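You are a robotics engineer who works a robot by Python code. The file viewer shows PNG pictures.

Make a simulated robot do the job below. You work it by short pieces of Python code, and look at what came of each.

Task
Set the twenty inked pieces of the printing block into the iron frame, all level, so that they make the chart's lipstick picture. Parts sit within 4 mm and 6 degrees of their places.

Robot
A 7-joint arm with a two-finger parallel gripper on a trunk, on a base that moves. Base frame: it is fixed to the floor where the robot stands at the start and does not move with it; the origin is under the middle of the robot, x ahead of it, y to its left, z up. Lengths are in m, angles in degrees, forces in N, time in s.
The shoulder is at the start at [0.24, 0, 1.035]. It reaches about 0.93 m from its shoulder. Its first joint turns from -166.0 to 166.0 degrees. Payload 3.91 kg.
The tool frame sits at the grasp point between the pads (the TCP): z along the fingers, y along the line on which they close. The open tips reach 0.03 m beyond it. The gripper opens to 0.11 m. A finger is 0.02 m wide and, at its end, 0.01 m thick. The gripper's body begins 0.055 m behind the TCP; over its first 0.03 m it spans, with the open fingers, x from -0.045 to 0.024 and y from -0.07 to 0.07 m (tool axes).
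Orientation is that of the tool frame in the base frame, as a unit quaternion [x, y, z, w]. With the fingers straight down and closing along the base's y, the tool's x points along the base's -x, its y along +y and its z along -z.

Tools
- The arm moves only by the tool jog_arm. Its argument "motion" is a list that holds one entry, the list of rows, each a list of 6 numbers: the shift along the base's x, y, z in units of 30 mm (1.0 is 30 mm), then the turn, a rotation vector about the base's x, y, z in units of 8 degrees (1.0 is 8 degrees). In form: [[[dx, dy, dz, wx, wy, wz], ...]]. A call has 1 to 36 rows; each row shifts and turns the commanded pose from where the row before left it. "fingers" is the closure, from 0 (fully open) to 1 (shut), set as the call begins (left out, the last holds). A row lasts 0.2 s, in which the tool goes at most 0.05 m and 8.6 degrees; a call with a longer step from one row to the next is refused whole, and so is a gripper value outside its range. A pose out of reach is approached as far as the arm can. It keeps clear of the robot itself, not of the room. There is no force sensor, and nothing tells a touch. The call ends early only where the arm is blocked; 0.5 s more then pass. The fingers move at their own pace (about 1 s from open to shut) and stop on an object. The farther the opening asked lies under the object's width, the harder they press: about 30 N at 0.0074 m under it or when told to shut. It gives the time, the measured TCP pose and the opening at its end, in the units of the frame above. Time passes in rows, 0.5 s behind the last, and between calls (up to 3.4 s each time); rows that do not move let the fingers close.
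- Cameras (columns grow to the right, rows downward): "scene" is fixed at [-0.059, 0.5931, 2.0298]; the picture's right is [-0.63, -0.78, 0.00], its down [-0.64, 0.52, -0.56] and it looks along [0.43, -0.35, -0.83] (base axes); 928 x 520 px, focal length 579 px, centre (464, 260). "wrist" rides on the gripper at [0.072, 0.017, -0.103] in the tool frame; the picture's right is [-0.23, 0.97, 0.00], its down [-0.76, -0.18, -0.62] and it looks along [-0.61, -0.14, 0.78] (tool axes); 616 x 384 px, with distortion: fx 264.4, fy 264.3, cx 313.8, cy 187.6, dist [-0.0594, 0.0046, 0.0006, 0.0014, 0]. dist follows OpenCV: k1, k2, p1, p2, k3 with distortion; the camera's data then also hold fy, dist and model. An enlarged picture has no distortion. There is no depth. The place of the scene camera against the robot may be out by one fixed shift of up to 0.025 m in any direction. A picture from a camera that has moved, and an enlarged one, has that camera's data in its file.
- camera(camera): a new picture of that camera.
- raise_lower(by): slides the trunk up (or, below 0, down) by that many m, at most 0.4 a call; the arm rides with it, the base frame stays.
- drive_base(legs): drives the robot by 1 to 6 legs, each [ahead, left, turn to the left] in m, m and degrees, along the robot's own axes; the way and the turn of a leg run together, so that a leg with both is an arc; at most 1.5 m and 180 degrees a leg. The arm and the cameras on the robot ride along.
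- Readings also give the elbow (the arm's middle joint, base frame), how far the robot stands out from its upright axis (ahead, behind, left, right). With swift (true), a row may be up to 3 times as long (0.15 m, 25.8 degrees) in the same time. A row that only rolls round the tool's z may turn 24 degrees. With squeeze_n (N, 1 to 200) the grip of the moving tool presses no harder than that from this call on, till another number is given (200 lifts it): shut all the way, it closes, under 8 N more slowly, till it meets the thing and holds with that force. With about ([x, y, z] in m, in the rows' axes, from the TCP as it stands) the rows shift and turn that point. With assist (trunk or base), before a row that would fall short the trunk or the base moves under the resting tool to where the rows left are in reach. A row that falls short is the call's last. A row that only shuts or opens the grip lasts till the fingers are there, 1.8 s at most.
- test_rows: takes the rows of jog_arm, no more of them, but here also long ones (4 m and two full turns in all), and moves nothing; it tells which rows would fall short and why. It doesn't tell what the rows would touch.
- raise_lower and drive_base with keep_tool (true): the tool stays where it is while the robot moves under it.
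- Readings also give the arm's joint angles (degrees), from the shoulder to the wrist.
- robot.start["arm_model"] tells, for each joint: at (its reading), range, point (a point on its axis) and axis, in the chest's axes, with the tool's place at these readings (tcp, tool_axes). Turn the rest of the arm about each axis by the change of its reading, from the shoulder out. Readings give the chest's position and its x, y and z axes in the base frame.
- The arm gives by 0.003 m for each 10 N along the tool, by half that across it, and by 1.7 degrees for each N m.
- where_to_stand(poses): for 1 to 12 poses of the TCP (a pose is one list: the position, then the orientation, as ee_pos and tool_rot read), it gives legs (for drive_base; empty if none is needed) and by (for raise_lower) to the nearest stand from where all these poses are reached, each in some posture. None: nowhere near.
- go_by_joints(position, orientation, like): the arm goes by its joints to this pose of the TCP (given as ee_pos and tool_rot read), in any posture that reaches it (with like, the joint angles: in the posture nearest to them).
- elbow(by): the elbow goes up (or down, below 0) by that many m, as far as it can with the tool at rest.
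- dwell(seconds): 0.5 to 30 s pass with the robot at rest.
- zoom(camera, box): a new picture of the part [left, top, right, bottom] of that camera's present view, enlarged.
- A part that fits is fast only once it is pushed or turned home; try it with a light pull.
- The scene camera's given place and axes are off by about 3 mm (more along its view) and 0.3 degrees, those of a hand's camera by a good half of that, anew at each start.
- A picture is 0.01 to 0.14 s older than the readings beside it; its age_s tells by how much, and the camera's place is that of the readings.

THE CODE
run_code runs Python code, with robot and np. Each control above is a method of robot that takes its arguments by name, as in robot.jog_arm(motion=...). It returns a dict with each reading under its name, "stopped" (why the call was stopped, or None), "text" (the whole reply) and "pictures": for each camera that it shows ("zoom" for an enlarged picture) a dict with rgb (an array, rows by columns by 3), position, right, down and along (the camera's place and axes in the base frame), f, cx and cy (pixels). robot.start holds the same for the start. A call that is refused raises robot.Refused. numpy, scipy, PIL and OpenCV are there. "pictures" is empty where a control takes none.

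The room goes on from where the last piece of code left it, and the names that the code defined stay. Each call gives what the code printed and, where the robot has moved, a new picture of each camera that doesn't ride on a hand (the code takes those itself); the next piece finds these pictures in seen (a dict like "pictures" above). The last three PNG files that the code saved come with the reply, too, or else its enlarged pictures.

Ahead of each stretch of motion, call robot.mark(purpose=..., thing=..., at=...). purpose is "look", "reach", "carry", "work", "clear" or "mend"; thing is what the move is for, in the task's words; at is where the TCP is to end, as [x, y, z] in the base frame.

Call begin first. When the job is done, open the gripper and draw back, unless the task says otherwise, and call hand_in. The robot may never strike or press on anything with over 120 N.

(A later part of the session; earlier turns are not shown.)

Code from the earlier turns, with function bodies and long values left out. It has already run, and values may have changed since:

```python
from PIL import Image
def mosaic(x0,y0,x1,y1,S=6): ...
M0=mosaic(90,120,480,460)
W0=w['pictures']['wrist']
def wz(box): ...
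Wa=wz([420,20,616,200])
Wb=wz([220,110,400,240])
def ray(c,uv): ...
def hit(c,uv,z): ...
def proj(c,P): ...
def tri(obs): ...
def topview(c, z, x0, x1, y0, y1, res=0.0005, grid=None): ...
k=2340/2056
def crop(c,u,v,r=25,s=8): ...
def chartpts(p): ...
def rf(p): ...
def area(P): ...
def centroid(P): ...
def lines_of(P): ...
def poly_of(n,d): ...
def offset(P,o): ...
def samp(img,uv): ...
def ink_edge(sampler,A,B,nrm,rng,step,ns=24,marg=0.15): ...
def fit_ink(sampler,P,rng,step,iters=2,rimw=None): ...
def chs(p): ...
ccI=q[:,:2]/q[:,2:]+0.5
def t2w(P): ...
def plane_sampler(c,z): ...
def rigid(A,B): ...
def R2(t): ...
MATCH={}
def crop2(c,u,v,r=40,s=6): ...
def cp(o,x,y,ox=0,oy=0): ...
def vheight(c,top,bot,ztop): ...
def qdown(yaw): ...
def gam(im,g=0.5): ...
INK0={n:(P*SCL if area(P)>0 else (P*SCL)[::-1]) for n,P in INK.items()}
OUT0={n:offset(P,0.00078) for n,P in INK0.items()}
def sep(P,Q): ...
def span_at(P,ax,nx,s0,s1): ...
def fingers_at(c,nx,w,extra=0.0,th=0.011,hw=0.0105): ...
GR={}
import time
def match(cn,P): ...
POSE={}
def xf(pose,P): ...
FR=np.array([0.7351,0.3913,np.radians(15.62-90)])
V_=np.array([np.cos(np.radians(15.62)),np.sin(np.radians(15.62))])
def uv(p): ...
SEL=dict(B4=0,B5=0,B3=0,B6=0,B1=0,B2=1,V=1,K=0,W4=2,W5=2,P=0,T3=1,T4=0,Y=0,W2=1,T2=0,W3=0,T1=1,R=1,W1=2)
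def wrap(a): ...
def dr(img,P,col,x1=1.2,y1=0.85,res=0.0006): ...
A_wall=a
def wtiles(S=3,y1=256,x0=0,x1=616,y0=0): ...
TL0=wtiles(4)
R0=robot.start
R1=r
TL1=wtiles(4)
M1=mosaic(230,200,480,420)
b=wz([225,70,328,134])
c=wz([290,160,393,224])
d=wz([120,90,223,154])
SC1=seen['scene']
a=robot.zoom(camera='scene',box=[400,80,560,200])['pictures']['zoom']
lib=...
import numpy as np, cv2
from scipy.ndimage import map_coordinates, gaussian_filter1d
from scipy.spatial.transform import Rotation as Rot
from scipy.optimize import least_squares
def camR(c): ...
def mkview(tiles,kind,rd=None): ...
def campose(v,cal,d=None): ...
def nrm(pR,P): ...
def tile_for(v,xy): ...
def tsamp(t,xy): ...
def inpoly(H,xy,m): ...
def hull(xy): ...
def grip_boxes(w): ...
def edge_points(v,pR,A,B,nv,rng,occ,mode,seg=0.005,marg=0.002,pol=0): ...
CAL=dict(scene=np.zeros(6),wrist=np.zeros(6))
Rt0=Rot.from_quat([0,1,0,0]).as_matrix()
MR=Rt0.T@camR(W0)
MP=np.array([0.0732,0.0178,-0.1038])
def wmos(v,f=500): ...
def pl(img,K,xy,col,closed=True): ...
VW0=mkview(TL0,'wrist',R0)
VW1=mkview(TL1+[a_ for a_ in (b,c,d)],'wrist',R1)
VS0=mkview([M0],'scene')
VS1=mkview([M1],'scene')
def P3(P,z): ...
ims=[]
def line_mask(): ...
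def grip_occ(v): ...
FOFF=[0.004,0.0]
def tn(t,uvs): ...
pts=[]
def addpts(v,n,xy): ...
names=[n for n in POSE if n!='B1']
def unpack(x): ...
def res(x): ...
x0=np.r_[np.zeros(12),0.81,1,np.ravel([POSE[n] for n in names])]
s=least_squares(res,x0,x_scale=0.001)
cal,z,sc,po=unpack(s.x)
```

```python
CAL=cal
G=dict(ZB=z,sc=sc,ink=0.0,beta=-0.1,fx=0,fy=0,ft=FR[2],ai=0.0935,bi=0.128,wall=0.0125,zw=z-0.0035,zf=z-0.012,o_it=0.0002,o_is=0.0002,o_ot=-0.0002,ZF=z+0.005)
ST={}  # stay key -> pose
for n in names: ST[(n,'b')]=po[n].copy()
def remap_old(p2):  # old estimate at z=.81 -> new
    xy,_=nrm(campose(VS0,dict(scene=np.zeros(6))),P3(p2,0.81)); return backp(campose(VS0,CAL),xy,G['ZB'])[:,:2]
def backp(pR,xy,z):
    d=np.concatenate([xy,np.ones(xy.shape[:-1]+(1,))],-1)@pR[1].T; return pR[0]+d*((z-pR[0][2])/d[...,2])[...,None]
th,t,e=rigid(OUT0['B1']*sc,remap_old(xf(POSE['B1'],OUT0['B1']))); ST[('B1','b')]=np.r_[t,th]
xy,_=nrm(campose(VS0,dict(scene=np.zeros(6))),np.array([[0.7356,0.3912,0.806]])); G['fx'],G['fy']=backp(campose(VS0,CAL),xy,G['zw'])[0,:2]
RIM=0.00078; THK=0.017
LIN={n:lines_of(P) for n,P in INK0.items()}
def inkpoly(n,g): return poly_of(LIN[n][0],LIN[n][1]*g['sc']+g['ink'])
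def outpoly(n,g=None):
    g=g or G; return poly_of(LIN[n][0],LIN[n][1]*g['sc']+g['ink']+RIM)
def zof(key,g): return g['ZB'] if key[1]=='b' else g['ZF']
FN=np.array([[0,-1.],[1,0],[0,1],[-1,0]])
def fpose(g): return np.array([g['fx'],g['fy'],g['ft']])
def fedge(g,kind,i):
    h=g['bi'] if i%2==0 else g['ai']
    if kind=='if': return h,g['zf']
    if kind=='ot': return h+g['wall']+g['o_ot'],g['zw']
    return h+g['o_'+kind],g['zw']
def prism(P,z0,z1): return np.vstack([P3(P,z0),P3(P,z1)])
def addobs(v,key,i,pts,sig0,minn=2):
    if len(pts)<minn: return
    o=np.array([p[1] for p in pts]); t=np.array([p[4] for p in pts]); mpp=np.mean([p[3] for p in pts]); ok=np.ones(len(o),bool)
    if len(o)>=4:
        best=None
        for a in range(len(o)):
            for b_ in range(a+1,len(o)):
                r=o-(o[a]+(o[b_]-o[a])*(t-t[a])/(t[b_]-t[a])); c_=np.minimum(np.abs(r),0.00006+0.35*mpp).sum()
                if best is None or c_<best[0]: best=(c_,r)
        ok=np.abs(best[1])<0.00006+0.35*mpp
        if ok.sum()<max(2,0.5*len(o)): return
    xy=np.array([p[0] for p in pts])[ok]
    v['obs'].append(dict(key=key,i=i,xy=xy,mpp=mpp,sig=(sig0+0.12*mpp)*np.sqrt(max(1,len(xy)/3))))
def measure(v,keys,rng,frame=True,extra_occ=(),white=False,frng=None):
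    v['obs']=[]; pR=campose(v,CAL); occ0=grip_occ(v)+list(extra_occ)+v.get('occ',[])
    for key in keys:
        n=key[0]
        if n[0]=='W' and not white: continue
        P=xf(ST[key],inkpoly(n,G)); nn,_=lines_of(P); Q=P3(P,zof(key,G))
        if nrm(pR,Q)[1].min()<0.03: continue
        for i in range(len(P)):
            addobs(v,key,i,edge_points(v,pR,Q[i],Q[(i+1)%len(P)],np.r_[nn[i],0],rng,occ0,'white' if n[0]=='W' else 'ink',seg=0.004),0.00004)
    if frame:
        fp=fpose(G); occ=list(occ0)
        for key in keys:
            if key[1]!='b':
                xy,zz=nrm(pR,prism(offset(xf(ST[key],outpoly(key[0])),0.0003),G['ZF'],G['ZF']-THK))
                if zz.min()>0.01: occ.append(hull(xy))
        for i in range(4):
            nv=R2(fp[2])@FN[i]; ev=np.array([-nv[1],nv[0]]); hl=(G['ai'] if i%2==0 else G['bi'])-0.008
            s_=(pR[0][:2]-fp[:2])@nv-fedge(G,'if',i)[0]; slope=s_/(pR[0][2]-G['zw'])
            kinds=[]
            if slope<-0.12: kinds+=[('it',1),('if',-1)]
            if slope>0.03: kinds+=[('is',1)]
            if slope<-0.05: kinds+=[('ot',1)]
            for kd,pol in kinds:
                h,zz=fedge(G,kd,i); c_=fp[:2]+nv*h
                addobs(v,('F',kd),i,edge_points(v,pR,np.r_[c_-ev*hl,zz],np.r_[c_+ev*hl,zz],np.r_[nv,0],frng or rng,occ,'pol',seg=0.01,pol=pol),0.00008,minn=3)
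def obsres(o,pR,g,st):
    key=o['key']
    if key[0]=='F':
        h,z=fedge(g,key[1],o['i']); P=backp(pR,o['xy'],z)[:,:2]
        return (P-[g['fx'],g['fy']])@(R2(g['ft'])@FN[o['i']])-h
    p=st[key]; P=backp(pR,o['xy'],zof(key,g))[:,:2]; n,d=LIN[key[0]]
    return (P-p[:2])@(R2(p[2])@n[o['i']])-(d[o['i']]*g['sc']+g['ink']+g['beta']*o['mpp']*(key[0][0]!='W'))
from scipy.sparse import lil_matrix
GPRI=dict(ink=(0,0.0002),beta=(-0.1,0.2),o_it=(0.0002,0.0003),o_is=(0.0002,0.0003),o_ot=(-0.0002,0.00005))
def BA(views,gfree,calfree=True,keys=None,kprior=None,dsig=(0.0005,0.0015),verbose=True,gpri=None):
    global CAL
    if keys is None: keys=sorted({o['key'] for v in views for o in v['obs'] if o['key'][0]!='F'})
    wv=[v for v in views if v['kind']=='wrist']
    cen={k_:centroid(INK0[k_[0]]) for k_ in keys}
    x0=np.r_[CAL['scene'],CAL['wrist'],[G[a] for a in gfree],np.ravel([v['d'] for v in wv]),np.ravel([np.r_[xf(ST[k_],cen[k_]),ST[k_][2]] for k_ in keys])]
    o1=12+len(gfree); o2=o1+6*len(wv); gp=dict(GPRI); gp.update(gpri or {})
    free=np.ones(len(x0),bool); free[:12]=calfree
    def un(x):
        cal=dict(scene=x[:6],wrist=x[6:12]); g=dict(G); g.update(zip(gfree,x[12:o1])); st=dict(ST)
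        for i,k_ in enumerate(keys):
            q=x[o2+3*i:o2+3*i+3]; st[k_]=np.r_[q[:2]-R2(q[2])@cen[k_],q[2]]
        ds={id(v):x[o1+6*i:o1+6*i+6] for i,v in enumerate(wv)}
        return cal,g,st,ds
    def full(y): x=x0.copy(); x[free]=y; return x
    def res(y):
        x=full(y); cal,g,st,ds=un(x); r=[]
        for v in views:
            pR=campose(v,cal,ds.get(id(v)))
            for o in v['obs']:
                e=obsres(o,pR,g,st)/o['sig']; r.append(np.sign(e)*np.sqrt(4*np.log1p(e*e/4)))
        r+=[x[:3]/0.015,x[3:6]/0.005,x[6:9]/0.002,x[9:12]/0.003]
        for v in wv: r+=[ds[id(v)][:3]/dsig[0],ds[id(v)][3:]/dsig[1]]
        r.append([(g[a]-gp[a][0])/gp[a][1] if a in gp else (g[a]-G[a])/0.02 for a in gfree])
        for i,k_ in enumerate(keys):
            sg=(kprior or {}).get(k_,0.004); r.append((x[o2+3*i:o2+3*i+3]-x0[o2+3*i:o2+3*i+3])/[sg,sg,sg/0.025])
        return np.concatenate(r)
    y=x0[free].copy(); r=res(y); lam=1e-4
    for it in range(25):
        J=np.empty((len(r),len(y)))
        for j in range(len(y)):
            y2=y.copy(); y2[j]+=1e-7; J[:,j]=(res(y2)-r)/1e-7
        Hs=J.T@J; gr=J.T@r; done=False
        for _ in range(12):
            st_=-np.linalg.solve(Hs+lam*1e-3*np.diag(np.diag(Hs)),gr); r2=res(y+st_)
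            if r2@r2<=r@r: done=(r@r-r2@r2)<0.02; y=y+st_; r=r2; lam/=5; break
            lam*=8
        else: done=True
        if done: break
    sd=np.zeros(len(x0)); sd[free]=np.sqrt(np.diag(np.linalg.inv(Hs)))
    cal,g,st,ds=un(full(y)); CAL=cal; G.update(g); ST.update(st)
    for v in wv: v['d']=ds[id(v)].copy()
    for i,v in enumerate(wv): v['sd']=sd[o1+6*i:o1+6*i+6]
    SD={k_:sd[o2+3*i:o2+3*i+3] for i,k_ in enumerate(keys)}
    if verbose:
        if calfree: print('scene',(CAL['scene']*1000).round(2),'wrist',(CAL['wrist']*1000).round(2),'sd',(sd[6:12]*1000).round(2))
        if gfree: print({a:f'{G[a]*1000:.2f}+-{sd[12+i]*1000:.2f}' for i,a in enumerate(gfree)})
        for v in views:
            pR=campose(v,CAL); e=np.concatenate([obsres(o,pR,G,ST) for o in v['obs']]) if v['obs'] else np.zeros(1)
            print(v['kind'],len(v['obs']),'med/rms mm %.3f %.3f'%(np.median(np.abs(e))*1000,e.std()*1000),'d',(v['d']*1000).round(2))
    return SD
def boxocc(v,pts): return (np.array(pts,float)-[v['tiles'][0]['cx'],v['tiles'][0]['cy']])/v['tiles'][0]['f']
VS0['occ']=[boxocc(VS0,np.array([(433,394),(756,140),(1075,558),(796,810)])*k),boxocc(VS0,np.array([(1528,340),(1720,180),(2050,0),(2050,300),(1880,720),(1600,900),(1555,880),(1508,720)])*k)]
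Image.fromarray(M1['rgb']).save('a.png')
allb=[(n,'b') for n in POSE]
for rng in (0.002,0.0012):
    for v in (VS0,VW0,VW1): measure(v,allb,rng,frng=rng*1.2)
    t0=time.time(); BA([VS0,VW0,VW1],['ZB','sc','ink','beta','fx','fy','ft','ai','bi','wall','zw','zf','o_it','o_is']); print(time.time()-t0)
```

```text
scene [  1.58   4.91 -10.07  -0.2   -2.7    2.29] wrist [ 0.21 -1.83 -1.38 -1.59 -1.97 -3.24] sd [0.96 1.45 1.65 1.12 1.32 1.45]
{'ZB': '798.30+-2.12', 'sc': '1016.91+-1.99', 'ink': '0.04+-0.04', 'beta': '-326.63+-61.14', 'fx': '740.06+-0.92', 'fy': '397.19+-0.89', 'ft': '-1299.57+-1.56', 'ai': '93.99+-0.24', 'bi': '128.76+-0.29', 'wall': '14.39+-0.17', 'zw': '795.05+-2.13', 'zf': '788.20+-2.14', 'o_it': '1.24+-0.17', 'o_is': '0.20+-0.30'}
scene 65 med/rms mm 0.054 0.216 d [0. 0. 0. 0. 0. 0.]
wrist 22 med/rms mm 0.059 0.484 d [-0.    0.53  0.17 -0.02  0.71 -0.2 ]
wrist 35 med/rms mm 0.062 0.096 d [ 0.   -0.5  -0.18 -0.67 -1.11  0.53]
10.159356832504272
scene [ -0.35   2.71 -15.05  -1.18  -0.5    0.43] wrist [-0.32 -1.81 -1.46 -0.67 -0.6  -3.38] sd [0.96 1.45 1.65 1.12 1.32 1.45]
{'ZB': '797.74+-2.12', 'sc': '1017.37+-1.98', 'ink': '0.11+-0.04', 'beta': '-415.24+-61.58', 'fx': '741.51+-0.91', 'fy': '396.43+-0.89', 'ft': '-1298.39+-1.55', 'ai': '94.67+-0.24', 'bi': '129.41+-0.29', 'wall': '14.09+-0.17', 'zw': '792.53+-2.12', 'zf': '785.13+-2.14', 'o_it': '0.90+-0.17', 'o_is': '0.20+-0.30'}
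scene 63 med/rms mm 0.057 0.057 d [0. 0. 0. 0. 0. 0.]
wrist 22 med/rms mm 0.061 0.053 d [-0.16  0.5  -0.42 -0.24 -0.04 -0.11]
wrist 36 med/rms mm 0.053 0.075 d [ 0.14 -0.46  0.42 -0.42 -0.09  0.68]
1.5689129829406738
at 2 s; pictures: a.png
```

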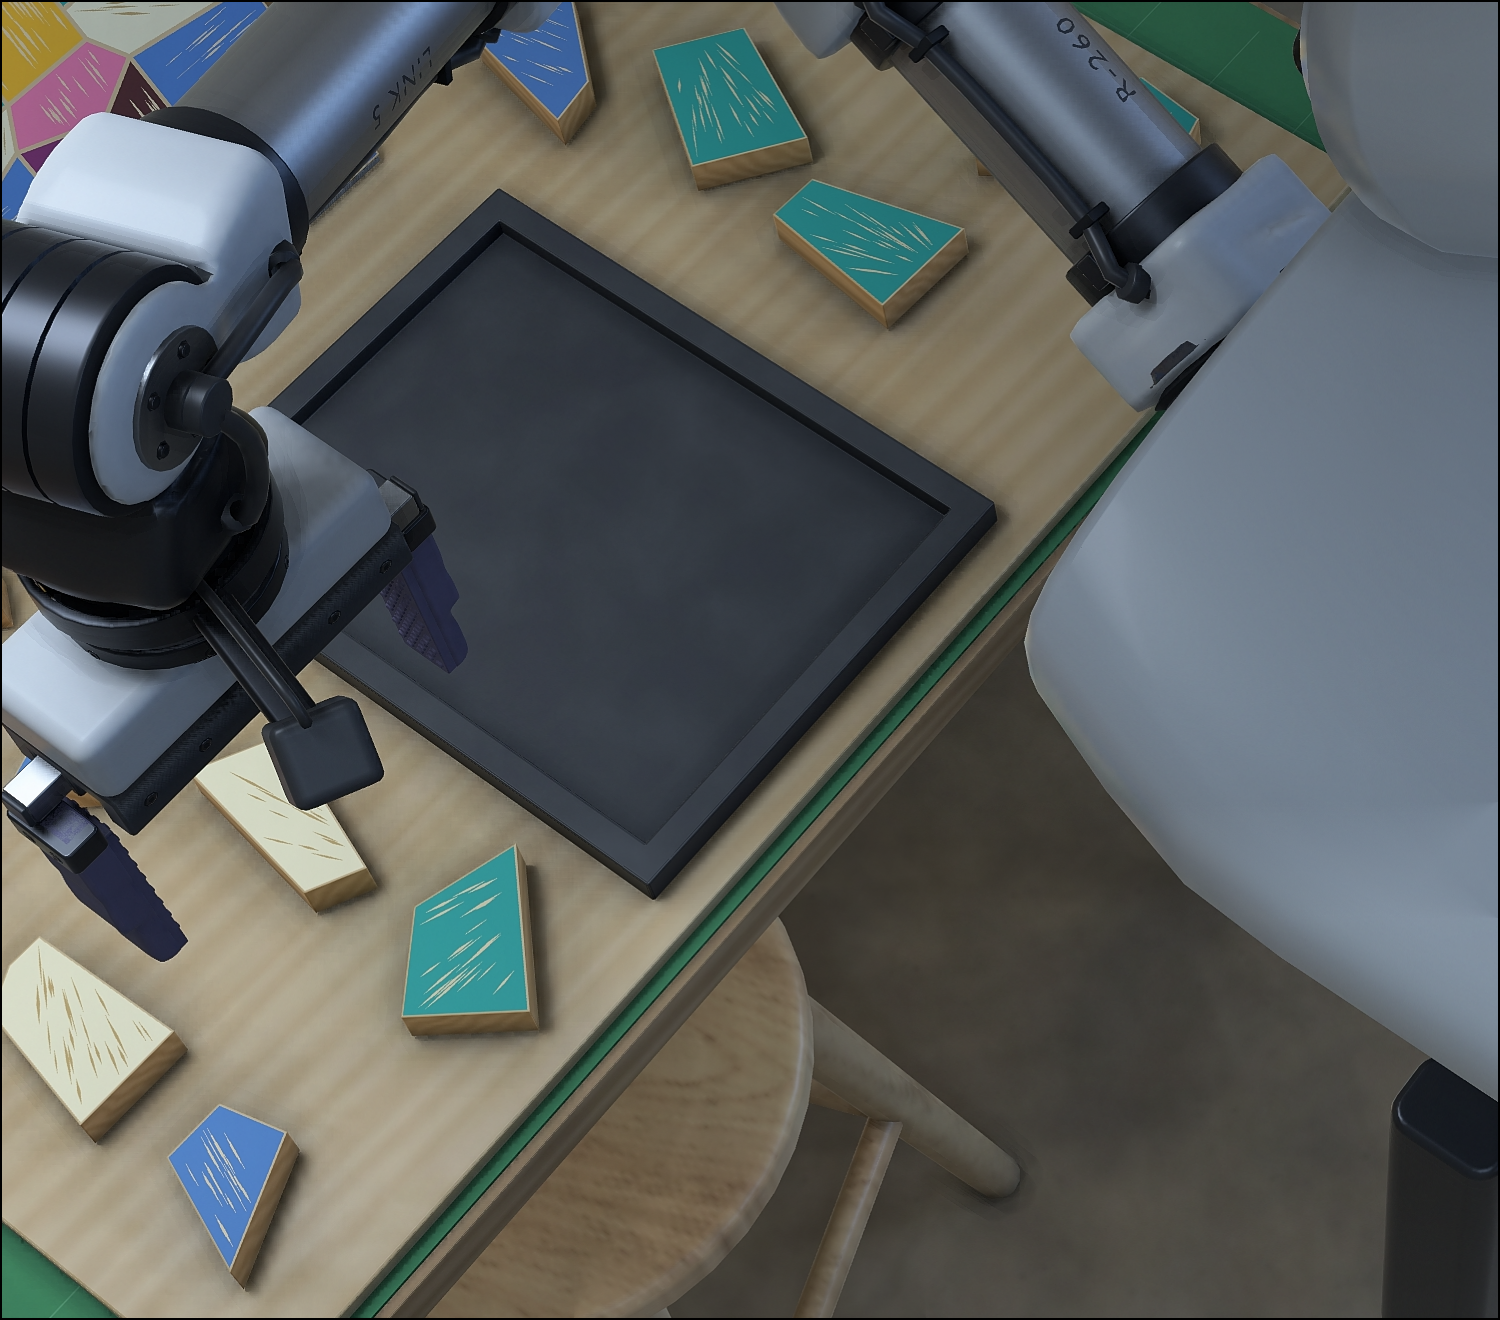

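```python
def BA(views,gfree,calfree=True,keys=None,kprior=None,dsig=(0.0005,0.0015),verbose=True,gpri=None):
    global CAL
    if keys is None: keys=sorted({o['key'] for v in views for o in v['obs'] if o['key'][0]!='F'})
    wv=[v for v in views if v['kind']=='wrist']
    cen={k_:centroid(INK0[k_[0]]) for k_ in keys}
    x0=np.r_[CAL['scene'],CAL['wrist'],[G[a] for a in gfree],np.ravel([v['d'] for v in wv]),np.ravel([np.r_[xf(ST[k_],cen[k_]),ST[k_][2]] for k_ in keys])]
    o1=12+len(gfree); o2=o1+6*len(wv); gp=dict(GPRI); gp.update(gpri or {})
    free=np.ones(len(x0),bool); free[:12]=calfree
    def un(x):
        cal=dict(scene=x[:6],wrist=x[6:12]); g=dict(G); g.update(zip(gfree,x[12:o1])); st=dict(ST)
        for i,k_ in enumerate(keys):
            q=x[o2+3*i:o2+3*i+3]; st[k_]=np.r_[q[:2]-R2(q[2])@cen[k_],q[2]]
        ds={id(v):x[o1+6*i:o1+6*i+6] for i,v in enumerate(wv)}
        return cal,g,st,ds
    def vres(v,cal,g,st,ds):
        pR=campose(v,cal,ds.get(id(v)))
        return np.concatenate([obsres(o,pR,g,st)/o['sig'] for o in v['obs']]) if v['obs'] else np.zeros(0)
    # linear priors
    pm=x0.copy(); ps_=np.ones(len(x0)); pm[:12]=0; ps_[:12]=[0.015]*3+[0.005]*3+[0.002]*3+[0.003]*3
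    for i,a in enumerate(gfree): pm[12+i],ps_[12+i]=gp.get(a,(G[a],0.05))
    for i,v in enumerate(wv): pm[o1+6*i:o1+6*i+6]=v.get('dm',0); ps_[o1+6*i:o1+6*i+6]=v.get('ds',[dsig[0]]*3+[dsig[1]]*3)
    for i,k_ in enumerate(keys): sg=(kprior or {}).get(k_,0.02); ps_[o2+3*i:o2+3*i+3]=[sg,sg,sg/0.025]
    x=x0.copy()
    for it in range(14):
        Hs=np.diag(1/ps_**2); gr=(x-pm)/ps_**2; u0=un(x)
        pert={}
        for v in views:
            r=vres(v,*u0)
            if not len(r): continue
            cols=list(range(0,6) if v['kind']=='scene' else range(6,12))+list(range(12,o1))
            if v['kind']=='wrist': i=[id(a) for a in wv].index(id(v)); cols+=list(range(o1+6*i,o1+6*i+6))
            for k_ in {o['key'] for o in v['obs']}:
                if k_ in cen: i=keys.index(k_); cols+=list(range(o2+3*i,o2+3*i+3))
            cols=[c_ for c_ in cols if free[c_]]
            J=np.empty((len(r),len(cols)))
            for a,j in enumerate(cols):
                if j not in pert: x2=x.copy(); x2[j]+=1e-7; pert[j]=un(x2)
                J[:,a]=(vres(v,*pert[j])-r)/1e-7
            cs=max(2,40/2.5**it); wt=1/(1+(r/cs)**2)
            Hs[np.ix_(cols,cols)]+=J.T@(J*wt[:,None]); gr[cols]+=J.T@(r*wt)
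        Hf=Hs[np.ix_(free,free)]; dx=-np.linalg.solve(Hf,gr[free]); x[free]+=dx
        if it>=4 and dx@Hf@dx<0.02: break
    sd=np.zeros(len(x0)); sd[free]=np.sqrt(np.diag(np.linalg.inv(Hf)))
    cal,g,st,ds=un(x); CAL=cal; G.update(g); ST.update(st)
    for i,v in enumerate(wv): v['d']=ds[id(v)].copy(); v['sd']=sd[o1+6*i:o1+6*i+6]
    SD={k_:sd[o2+3*i:o2+3*i+3] for i,k_ in enumerate(keys)}
    if verbose:
        if calfree: print('scene',(CAL['scene']*1000).round(2),'wrist',(CAL['wrist']*1000).round(2),'sd',(sd[6:12]*1000).round(2))
        if gfree: print({a:f'{G[a]*1000:.2f}+-{sd[12+i]*1000:.2f}' for i,a in enumerate(gfree)})
        for v in views:
            pR=campose(v,CAL); e=np.concatenate([obsres(o,pR,G,ST) for o in v['obs']]) if v['obs'] else np.zeros(1)
            print(v['kind'],len(v['obs']),'med/rms mm %.3f %.3f'%(np.median(np.abs(e))*1000,e.std()*1000),'d',(v['d']*1000).round(2))
    return SD
VS1['occ']=[boxocc(VS1,[(0,0),(580,0),(300,300),(435,510),(470,660),(385,790),(180,970),(0,850)]),boxocc(VS1,[(770,0),(1500,0),(1500,1100),(1140,415)])]
GF=['ZB','sc','ink','beta','fx','fy','ft','ai','bi','wall','zw','zf','o_it','o_is']
for v in (VS0,VS1,VW0,VW1): measure(v,allb,0.0012,frng=0.0015)
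BA([VS0,VS1,VW0,VW1],GF)
def remap_whites():
    for n in ('W1','W2','W3','W4','W5'):
        th,t,e=rigid(outpoly(n),remap_old(xf(POSE[n],OUT0[n]))); ST[(n,'b')]=np.r_[t,th]
remap_whites()
for v in (VS0,VS1,VW0,VW1):
    pR=campose(v,CAL); print([(o['key'][1],o['i'],round(obsres(o,pR,G,ST).mean()*1000,2)) for o in v['obs'] if o['key'][0]=='F'])
print('piece',vheight(M0,cp((1328,1453),249,710,0,480),cp((1328,1453),303,818,0,480),0.81)[0]*G['sc'])
allo=np.vstack([outpoly(n) for n in INK0]); print('block',allo.min(0),allo.max(0))
for n in SEL: print(n,uv(xf(ST[(n,'b')],GR[n][SEL[n]]['c']*G['sc'])).round(3),end='; ')
print('frame',uv(fpose(G)[:2]))
```

```text
scene [  0.04   2.02 -16.61  -1.1   -0.44   0.28] wrist [-0.91 -1.43 -0.86 -0.67 -0.37 -3.28] sd [1.63 1.82 1.89 1.07 1.52 1.73]
{'ZB': '796.73+-2.39', 'sc': '1019.62+-3.19', 'ink': '0.14+-0.03', 'beta': '-473.14+-54.93', 'fx': '742.96+-2.35', 'fy': '395.73+-1.96', 'ft': '-1298.20+-2.05', 'ai': '94.92+-0.33', 'bi': '129.74+-0.43', 'wall': '14.11+-0.11', 'zw': '791.26+-2.39', 'zf': '783.76+-2.41', 'o_it': '0.86+-0.10', 'o_is': '0.20+-0.30'}
scene 65 med/rms mm 0.049 0.055 d [0. 0. 0. 0. 0. 0.]
scene 30 med/rms mm 0.050 0.091 d [0. 0. 0. 0. 0. 0.]
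wrist 24 med/rms mm 0.060 0.055 d [-0.17  0.38 -0.56 -0.3  -0.23 -0.13]
wrist 38 med/rms mm 0.075 0.081 d [ 0.17 -0.38  0.55 -0.35  0.11  0.72]
[('is', 0, np.float64(-0.02)), ('it', 1, np.float64(0.0)), ('if', 1, np.float64(-0.06)), ('ot', 1, np.float64(0.02)), ('it', 2, np.float64(0.04)), ('if', 2, np.float64(-0.05)), ('ot', 2, np.float64(0.0)), ('is', 3, np.float64(0.05))]
[('is', 0, np.float64(-0.04)), ('it', 1, np.float64(0.04)), ('if', 1, np.float64(-0.02)), ('ot', 1, np.float64(0.06)), ('it', 2, np.float64(0.06)), ('if', 2, np.float64(-0.02)), ('ot', 2, np.float64(0.02)), ('is', 3, np.float64(0.04))]
[('is', 0, np.float64(-0.04)), ('it', 1, np.float64(-0.05)), ('if', 1, np.float64(0.01)), ('ot', 1, np.float64(0.04))]
[('is', 0, np.float64(0.06)), ('it', 1, np.float64(0.04)), ('if', 1, np.float64(0.0)), ('ot', 1, np.float64(-0.08)), ('it', 2, np.float64(-0.12)), ('if', 2, np.float64(0.13)), ('ot', 2, np.float64(-0.09)), ('is', 3, np.float64(-0.11))]
piece 0.017167895580868304
block [-0.09417913 -0.12885184] [0.09424607 0.12888579]
B4 [-0.357  1.089]; B5 [-0.463  0.725]; B3 [0.046 1.115]; B6 [-1.000e-03  1.014e+00]; B1 [-0.039  1.133]; B2 [-0.361  0.907]; V [0.089 1.015]; K [0.125 1.176]; W4 [-0.463  1.164]; W5 [-0.451  0.82 ]; P [0.133 0.939]; T3 [0.    0.816]; T4 [0.023 0.915]; Y [-0.462  1.01 ]; W2 [-0.384  1.177]; T2 [0.121 0.757]; W3 [-0.347  0.813]; T1 [-0.348  0.711]; R [-0.464  0.929]; W1 [-0.353  0.999]; frame [-0.18107022  0.82206946]
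at 2 s; pictures: none, as the robot has not moved
```

```python
def fit_chart():
    pR=campose(VS0,CAL); xy=tn(M0,ccI)
    s=least_squares(lambda p:np.r_[(nrm(pR,chartpts(p))[0]-xy).ravel()*3000,(p[2]-(G['ZB']-0.017+0.003))*1e4],[0.9,0.53,0.79,0.27,1.0,0.18,0.25]); return s.x
CHP=fit_chart(); CP=chartpts(CHP); print(CHP,[uv(p[:2]).round(3) for p in CP],CP[:,2])
def chart_dist(P):
    o=CP[3]; eu=CP[2]-o; ev=CP[0]-o; lu,lv=np.linalg.norm(eu),np.linalg.norm(ev); eu=eu/lu; ev=ev/lv
    q=P-o; a=np.clip(q@eu,-0.002,lu+0.002); b=np.clip(q@ev,-0.003,lv+0.002)
    d1=np.linalg.norm(q-a[:,None]*eu-b[:,None]*ev,axis=1)-0.003
    b=np.clip(q@np.r_[V_,0],0,0.16); d2=np.linalg.norm(q-a[:,None]*eu-b[:,None]*np.r_[V_,0],axis=1)
    return np.minimum(d1,d2)
def boxpts(lo,hi,h=0.008):
    ax=[np.linspace(l,u,max(2,int(np.ceil((u-l)/h))+1)) for l,u in zip(lo,hi)]
    return np.stack(np.meshgrid(*ax,indexing='ij'),-1).reshape(-1,3)
def hand_pts(w):
    h=w/2; Pp=[]
    for s in (1,-1):
        Pp.append(boxpts((-0.011,h,0.01),(0.011,h+0.015,0.03))*[1,s,1]); Pp.append(boxpts((-0.014,h,-0.075),(0.014,h+0.026,0.01))*[1,s,1])
    Pp.append(boxpts((-0.045,-0.068,-0.115),(0.024,0.068,-0.055))); Pp.append(boxpts((0.058,-0.003,-0.135),(0.102,0.041,-0.09))); Pp.append(boxpts((0.03,0,-0.14),(0.07,0.025,-0.12)))
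    t=np.linspace(0,2*np.pi,28,endpoint=False)
    for z in np.arange(-0.115,-0.2,-0.01): Pp.append(np.c_[0.048*np.cos(t),0.048*np.sin(t),np.full(28,z)])
    for e in np.linspace(-1.2,1.2,9): Pp.append(np.c_[0.07*np.cos(e)*np.cos(t),0.07*np.cos(e)*np.sin(t),np.full(28,-0.205+0.06*np.sin(e))])
    return np.vstack(Pp)
def Rphi(phi,lean=0):
    return (Rot.from_euler('z',phi-180,degrees=True)*Rot.from_quat([0,1,0,0])*Rot.from_euler('y',lean,degrees=True)).as_matrix()
M2=robot.zoom(camera='scene',box=[170,210,340,380])['pictures']['zoom']
img=cv2.resize(M2['rgb'],None,fx=1.5,fy=1.5)
Pw=hand_pts(0.11)@Rot.from_quat(R1['tool_rot']).as_matrix().T+R1['ee_pos']
q=(nrm(campose(VS0,CAL),Pw)[0]*M2['f']+[M2['cx'],M2['cy']])*1.5
for p_ in q: cv2.circle(img,(int(p_[0]),int(p_[1])),1,(255,0,0),-1)
Image.fromarray(img).save('a.png')
ORDER=['B4','B5','B3','B6','B2','W5','T4','T2','W3','T1','B1','V','K','W4','P','T3','Y','W2','R','W1']
STAND={n:(np.array([-0.113,0.419]) if i<10 else np.array([-0.05,0.505]) if i<13 else np.array([-0.26,0.505])) for i,n in enumerate(ORDER)}
def azr(p,st):
    d=uv(p)-st; dr_=np.degrees(np.arctan2(-d[0],d[1]))+15.6; return dr_,dr_+np.degrees(np.arccos(min(1,np.linalg.norm(d)/0.7234)))
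def okphi(phi,p,st):
    a0,a1=azr(p,st); return max(abs(a0+0.6*(a1-a0)-phi),abs(a1-phi))<163
def plan_turns(order,phi0):
    lay=[{(None,phi0):(0,[])}]
    for n in order:
        g=GR[n][SEL[n]]; po=ST[(n,'b')]; pk=xf(po,g['c']*G['sc']); plc=xf(fpose(G),g['c']*G['sc'])
        a=np.degrees(np.arctan2(g['n'][1],g['n'][0])+po[2])+90; tr=wrap(np.degrees(G['ft']-po[2])); nx={}
        for m in range(-4,4):
            p1=a+180*m
            if not okphi(p1,pk,STAND[n]): continue
            cd=chart_dist(hand_pts(g['w']+0.015)@Rphi(p1).T+np.r_[pk,G['ZB']+0.04]).min()
            for t_ in (tr,tr-360*np.sign(tr)):
                if not okphi(p1+t_,plc,STAND[n]): continue
                b=min(((c_+max(abs(p1-k_[1]),70)+max(abs(t_),70)+(300 if cd<0.02 and n!='B1' else 0),pa) for k_,(c_,pa) in lay[-1].items()),key=lambda z:z[0])
                nx[(p1,p1+t_)]=(b[0],b[1]+[(n,round(p1),round(p1+t_),round(cd,3))])
        print(n,[(round(a),round(b)) for a,b in nx])
        lay.append(nx)
    return min(lay[-1].values(),key=lambda z:z[0])
print(plan_turns(ORDER,195.6))
```

```text
[0.91858593 0.54072897 0.7827296  0.27218747 1.04996993 0.18680982
 0.25663934] [array([-0.273,  1.158]), array([-0.087,  1.158]), array([-0.087,  1.03 ]), array([-0.273,  1.03 ])] [1.00534068 1.00534068 0.7827296  0.7827296 ]
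B4 [(-113, 106)]
B5 [(-3, 106), (177, -74)]
B3 [(-28, -25), (152, 155)]
B6 [(157, 58)]
B2 [(56, 196)]
W5 [(105, 196)]
T4 [(-111, 16), (69, 196)]
T2 [(49, -74)]
W3 [(76, 16)]
T1 [(88, 50)]
B1 [(-43, 196), (137, 16)]
V [(-102, 196), (78, 16)]
K [(-136, 16), (44, 196)]
W4 [(-38, 16), (142, 196)]
P [(-151, 106), (29, -74)]
T3 [(-77, 16), (103, 196)]
Y [(-62, 196), (118, 16)]
W2 [(-3, 196), (177, 16)]
R [(52, 196), (232, 16)]
W1 [(-63, -74), (117, 106)]
(np.float64(4649.54003274291), [('B4', -113, 106, np.float64(0.017)), ('B5', -3, 106, np.float64(0.286)), ('B3', 152, 155, np.float64(0.045)), ('B6', 157, 58, np.float64(0.031)), ('B2', 56, 196, np.float64(0.092)), ('W5', 105, 196, np.float64(0.215)), ('T4', 69, 196, np.float64(0.1)), ('T2', 49, -74, np.float64(0.275)), ('W3', 76, 16, np.float64(0.161)), ('T1', 88, 50, np.float64(0.261)), ('B1', 137, 16, np.float64(-0.003)), ('V', 78, 16, np.float64(0.091)), ('K', -136, 16, np.float64(0.134)), ('W4', -38, 16, np.float64(0.09)), ('P', 29, -74, np.float64(0.19)), ('T3', -77, 16, np.float64(0.165)), ('Y', 118, 16, np.float64(0.151)), ('W2', 177, 16, np.float64(0.044)), ('R', 52, 196, np.float64(0.161)), ('W1', 117, 106, np.float64(0.046))])
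at 2 s; pictures: a.png
```

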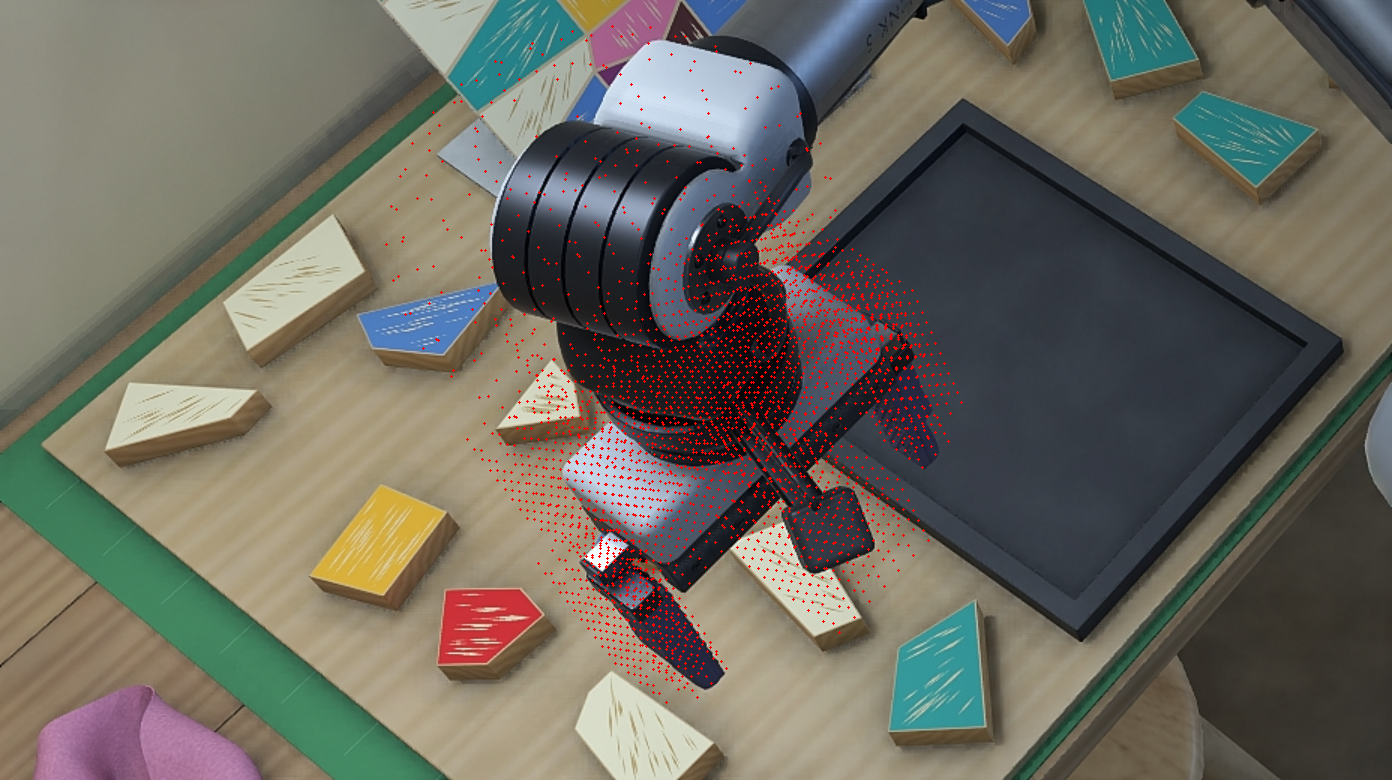

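```python
def okphi(phi,p,st):
    a0,a1=azr(p,st); return max(abs(a0+0.7*(a1-a0)-phi),abs(a1+4-phi))<165
def options(n,st):
    g=GR[n][SEL[n]]; po=ST[(n,'b')]; pk=xf(po,g['c']*G['sc']); plc=xf(fpose(G),g['c']*G['sc']); out=[]
    a=np.degrees(np.arctan2(g['n'][1],g['n'][0])+po[2])+90; tr=wrap(np.degrees(G['ft']-po[2]))
    for m in range(-4,4):
        p1=a+180*m
        if okphi(p1,pk,st):
            for t_ in (tr,tr-360*np.sign(tr)):
                if okphi(p1+t_,plc,st): out.append((p1,p1+t_,pk,plc))
    return out
PRE=dict(B3=['B4','B5'],B6=['B5','B4'],B2=['B6'],W5=['B2'],T4=['W5'],W3=['T4','T2'],B5=[],B1=['B3'],V=['B1'],K=['V'],W4=['K'],P=['W4'],T3=['W4'],Y=['T3','P'],W2=['T3'],R=['Y','W2','W3'],W1=['R'])
def best_order(todo,done,phi,pos):
    OP={n:options(n,STAND[n]) for n in todo}; lay={(frozenset(),None,round(phi)):(0,[],phi,pos)}
    s1=[n for n in todo if ORDER.index(n)<10]
    for _ in todo:
        nx={}
        for (S,_,_),(c_,pa,ph,ps) in lay.items():
            for n in todo:
                if n in S or any(m not in S and m not in done for m in PRE.get(n,[])): continue
                if n not in s1 and any(m not in S for m in s1): continue
                for p1,p2,pk,plc in OP[n]:
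                    c2=c_+max(abs(p1-ph)/8.4,np.linalg.norm(pk-ps)/0.033)+max(abs(p2-p1)/8.4,np.linalg.norm(pk-plc)/0.033)
                    k_=(S|{n},n,round(p2))
                    if k_ not in nx or c2<nx[k_][0]: nx[k_]=(c2,pa+[(n,round(p1),round(p2))],p2,plc)
        lay=nx
    return min(lay.values(),key=lambda z:z[0])[:2]
for n in ORDER: print(n,[(round(o[0]),round(o[1])) for o in options(n,STAND[n])],end='; ')
print(); print(best_order(ORDER,[],195.6,np.array([0.528,0.558])))
print(best_order([n for n in ORDER if n!='T1'],['T1'],50,xf(fpose(G),GR['T1'][1]['c'])))
```

```text
B4 [(-113, 106)]; B5 [(-3, 106)]; B3 [(-28, -25), (152, 155)]; B6 [(157, 58)]; B2 [(56, 196)]; W5 [(105, 196)]; T4 [(-111, 16), (69, 196)]; T2 [(49, -74)]; W3 [(76, 16)]; T1 [(88, 50)]; B1 [(-43, 196), (137, 16)]; V [(-102, 196), (78, 16)]; K [(-136, 16), (44, 196)]; W4 [(-38, 16), (142, 196)]; P [(-151, 106), (29, -74)]; T3 [(-77, 16), (103, 196)]; Y [(-62, 196), (118, 16)]; W2 [(-3, 196), (177, 16)]; R [(52, 196), (232, 16)]; W1 [(-63, -74), (117, 106)]; 
(np.float64(493.2846928569915), [('T2', 49, -74), ('B4', -113, 106), ('T1', 88, 50), ('B5', -3, 106), ('B6', 157, 58), ('B2', 56, 196), ('W5', 105, 196), ('T4', 69, 196), ('B3', 152, 155), ('W3', 76, 16), ('B1', 137, 16), ('V', 78, 16), ('K', -136, 16), ('W4', -38, 16), ('P', 29, -74), ('T3', -77, 16), ('W2', -3, 196), ('Y', 118, 16), ('R', 52, 196), ('W1', 117, 106)])
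(np.float64(473.75024578775657), [('B5', -3, 106), ('T2', 49, -74), ('B4', -113, 106), ('B6', 157, 58), ('B2', 56, 196), ('W5', 105, 196), ('T4', 69, 196), ('B3', 152, 155), ('W3', 76, 16), ('B1', 137, 16), ('V', 78, 16), ('K', -136, 16), ('W4', -38, 16), ('P', 29, -74), ('T3', -77, 16), ('W2', -3, 196), ('Y', 118, 16), ('R', 52, 196), ('W1', 117, 106)])
at 2 s; pictures: none, as the robot has not moved
```

```python
ORDER=['T1','B5','T2','B4','B6','B2','W5','T4','B3','W3','B1','V','K','W4','P','T3','W2','Y','R','W1']
PHI=dict(T1=(88,50),B5=(-3,106),T2=(49,-74),B4=(-113,106),B6=(157,58),B2=(56,196),W5=(105,196),T4=(69,196),B3=(152,155),W3=(76,16),B1=(137,16),V=(78,16),K=(-136,16),W4=(-38,16),P=(29,-74),T3=(-77,16),W2=(-3,196),Y=(118,16),R=(52,196),W1=(117,106))
NAME=dict(T='teal piece',B='blue piece',W='white piece',V='purple piece',K='dark brown piece',P='pink piece',Y='yellow piece',R='red piece')
def thing(n): return 'inked '+NAME[n[0]]+' of the printing block'
CM=dict(p=np.array(R1['ee_pos'],float),R=Rphi(195.62),phi=195.62); RD=R1; LOG=[]
def ease(n,ramp):
    """n steps, trapezoid speed"""
    t=(np.arange(n)+0.5); v=np.minimum(1,np.minimum(t,n-t)/max(ramp,1e-6)); return np.cumsum(v)/v.sum()
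def sm(x): x=np.clip(x,0,1); return x*x*(3-2*x)
def phi_of(R,near):
    y=R[:,1]; a=np.degrees(np.arctan2(y[1],y[0]))+90; return near+wrap(a-near)
def travel(p1,R1_,phi1,zt=None,up=0,dn=0,via=None,vmax=0.042,wmax=8.3):
    p0,R0_,phi0=CM['p'],CM['R'],CM['phi']; p1=np.array(p1,float)
    t0=Rot.from_matrix(Rphi(phi0).T@R0_).as_rotvec(); t1=Rot.from_matrix(Rphi(phi1).T@R1_).as_rotvec()
    ss=np.linspace(0,1,200)[:,None]; c_=(p0[:2]+p1[:2])/2 if via is None else 2*np.array(via)-(p0[:2]+p1[:2])/2
    cur=(1-ss)**2*p0[:2]+2*ss*(1-ss)*c_+ss**2*p1[:2]; L=np.r_[0,np.cumsum(np.linalg.norm(np.diff(cur,axis=0),axis=1))]+ss[:,0]*1e-9
    for n in range(2,80):
        N=n+up+dn; sp=np.r_[np.zeros(up),ease(n,min(3,n/2)),np.ones(dn)]; sr=np.r_[np.zeros(up),ease(n,min(1.5,n/2)),np.ones(dn)]; out=[]
        for i in range(N):
            xy=[np.interp(sp[i]*L[-1],L,cur[:,j]) for j in (0,1)]
            if zt is None: z=p0[2]+(p1[2]-p0[2])*ease(N,min(3,N/2))[i]
            else: z=p0[2]+(zt-p0[2])*sm((i+1)/(up+2))+(p1[2]-zt)*sm((i+1-(N-dn-3))/(dn+3))
            ph=phi0+(phi1-phi0)*sr[i]
            out.append((np.r_[xy,z],Rphi(ph)@Rot.from_rotvec(t0+(t1-t0)*sr[i]).as_matrix(),ph))
        rows=torows(out)
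        if np.linalg.norm(rows[:,:3],axis=1).max()*0.03<=vmax and np.linalg.norm(rows[:,3:],axis=1).max()*8<=wmax: return out
def torows(out):
    p,R=CM['p'],CM['R']; rows=[]
    for q,S_,_ in out:
        rows.append(np.r_[(q-p)/0.03,np.degrees(Rot.from_matrix(S_@R.T).as_rotvec())/8]); p,R=q,S_
    return np.array(rows)
def clearance(out,w):
    H=hand_pts(w); prev=(CM['p'],CM['R'],0); m=9
    for o in out:
        m=min(m,chart_dist(H@o[1].T+o[0]).min())
    return round(float(m),3)
def test(out): return robot.test_rows(motion=[torows(out)[:36].round(5).tolist()])['text']
def run(out,width=None,**kw):
    global RD
    rows=torows(out); assert len(rows)<=36
    if width is not None: kw['fingers']=float(np.clip(1-width/0.11,0,1))
    r=robot.jog_arm(motion=[rows.round(6).tolist()],**kw); RD=r
    CM.update(p=out[-1][0].copy(),R=out[-1][1].copy(),phi=out[-1][2])
    er=np.array(r['ee_pos'])-CM['p']; ea=np.degrees((Rot.from_quat(r['tool_rot'])*Rot.from_matrix(CM['R']).inv()).as_rotvec())
    print(f"t={r['t']} rows={len(rows)} stopped={r['stopped']} pos={r['ee_pos']} err={(er*1000).round(1)} {ea.round(2)} w={r['gripper_width']} J={r['joint angles']} elbow={r['elbow']} chestz={r['chest position'][2]}")
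    LOG.append((dict(CM),{a:b for a,b in r.items() if a!='pictures'}))
    if r['stopped']: print(r['text'])
    return r
def grasp_pose(n,depth):
    g=GR[n][SEL[n]]; po=ST[(n,'b')]; c_=xf(po,g['c']*G['sc']); a=np.degrees(np.arctan2(g['n'][1],g['n'][0])+po[2])+90
    ph=PHI[n][0]+((a-PHI[n][0]+90)%180-90)
    return np.r_[c_,G['ZB']+0.03-depth],Rphi(ph),ph,g['w']*G['sc']
n='T1'; p,Rg,ph,wd=grasp_pose(n,-0.022); out=travel(p,Rg,ph); print(p,ph,wd,len(out),test(out))
robot.mark(purpose='reach',thing=thing(n),at=grasp_pose(n,0.006)[0].round(4).tolist())
r=run(out,wd+0.014); print(r['text']); print(r['pictures'].keys())
VT1h=mkview(wtiles(4),'wrist',RD)
def show(v,keys=None,fn='a.png',extra=(),save=True,g=0.75,occ=False,frame=True):
    img,K=wmos(v,500); img=gam(img,g); pR=campose(v,CAL)
    if occ:
        for H in grip_occ(v): pl(img,K,H,(255,255,0))
    for key in (keys if keys is not None else cur_keys()):
        xy,zz=nrm(pR,P3(xf(ST[key],outpoly(key[0])),zof(key,G)))
        if zz.min()>0.03: pl(img,K,xy,(255,0,0))
    if frame:
        C=xf(fpose(G),np.array([[-1,-1],[1,-1],[1,1],[-1,1]])*[G['ai'],G['bi']])
        for i in range(4):
            xy,zz=nrm(pR,P3(C[i]+np.linspace(0,1,20)[:,None]*(C[(i+1)%4]-C[i]),G['zw']))
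            if (zz>0.03).sum()>1: pl(img,K,xy[zz>0.03],(0,255,0),False)
    for o in v['obs']:
        for x in o['xy']: cv2.circle(img,(int(x[0]*K[0]+K[1]),int(x[1]*K[0]+K[2])),1,(0,255,255),-1)
    for xy in extra: pl(img,K,xy,(255,0,255))
    if save: Image.fromarray(img).save(fn)
    return img
WHERE={n:'b' for n in ORDER}
def cur_keys(): return [(n,w_) for n,w_ in WHERE.items() if w_!='h']
show(VT1h,occ=True);
```

```text
[0.59094721 0.52693028 0.8487296 ] 88.23505192842012 0.0658696101419849 15 every row is in reach
t=5.3 rows=15 stopped=None pos=[0.5879, 0.5278, 0.8508] err=[-3.   0.9  2.1] [-0.08  0.08 -0.02] w=0.0802 J=[25.2, 108.4, -95.4, 128.9, -78.4, 74.5, 28.7] elbow=[0.7176, 0.1997, 1.1464] chestz=1.0351
t: 5.3
ee_pos: [0.5879, 0.5278, 0.8508]
tool_rot: [0.718, 0.696, -0.001, 0.0]
gripper_width: 0.0802
joint angles: [25.2, 108.4, -95.4, 128.9, -78.4, 74.5, 28.7]
elbow: [0.7176, 0.1997, 1.1464]
joints allow a turn about the tool's z of: [140.0, -200.0]
trunk travel left (down, up): [-0.55, 0.132]
robot x, y, heading: [0.1444, 0.163, 15.7]
stands out: [0.63, 0.34, 0.34, 0.34]
chest position: [0.2771, 0.1952, 1.0351]
chest axes: [[0.9629, 0.2698, 0.0], [-0.2698, 0.9629, 0.0], [0.0, 0.0, 1.0]]
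dict_keys([])
at 5 s; pictures: scene, a.png
```

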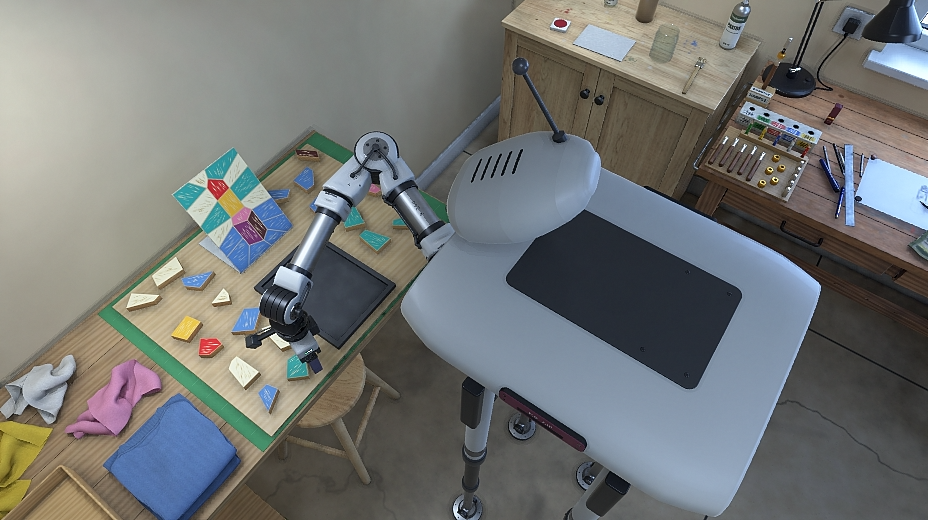

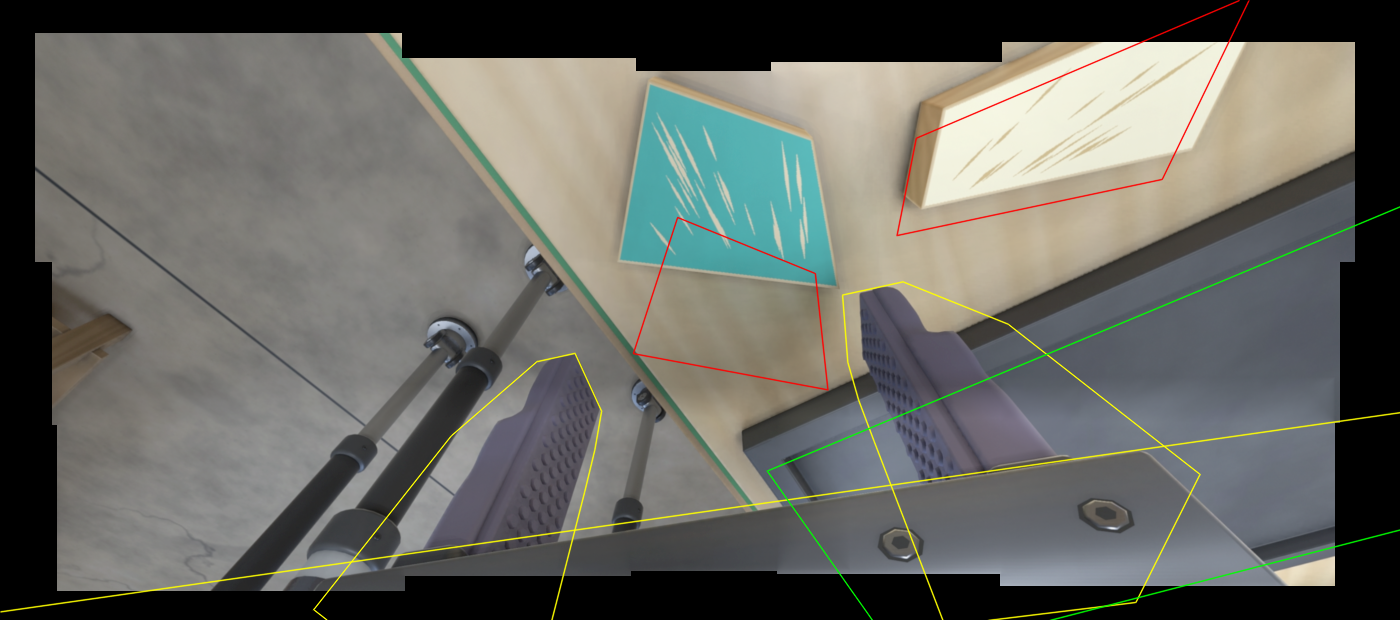

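```python
M3=mosaic(230,200,480,420)
Image.fromarray(M3['rgb']).save('a.png')
w=robot.camera(camera='wrist'); Image.fromarray(w['pictures']['wrist']['rgb']).save('w.png')
for t in VT1h['tiles'][:3]+[w['pictures']['wrist']]: print(t['position'],t['along'],t['age_s'])
print(np.round(torows(out),2)[:0]); print([np.round(o[0],3).tolist() for o in out])
```

```text
[0.6094 0.6    0.9552] [-0.1631 -0.6036 -0.7804] 0.021
[0.6094 0.6    0.9552] [-0.1631 -0.6036 -0.7804] 0.021
[0.6094 0.6    0.9552] [-0.1631 -0.6036 -0.7804] 0.021
[0.6094 0.6    0.9552] [-0.1631 -0.6036 -0.7804] 0.021
[]
[[0.529, 0.558, 1.104], [0.532, 0.557, 1.094], [0.536, 0.554, 1.076], [0.541, 0.552, 1.054], [0.546, 0.549, 1.032], [0.552, 0.547, 1.011], [0.557, 0.544, 0.989], [0.562, 0.541, 0.968], [0.567, 0.539, 0.946], [0.573, 0.536, 0.924], [0.578, 0.533, 0.903], [0.583, 0.531, 0.881], [0.587, 0.529, 0.863], [0.59, 0.527, 0.852], [0.591, 0.527, 0.849]]
at 5 s; pictures: a.png, w.png
```

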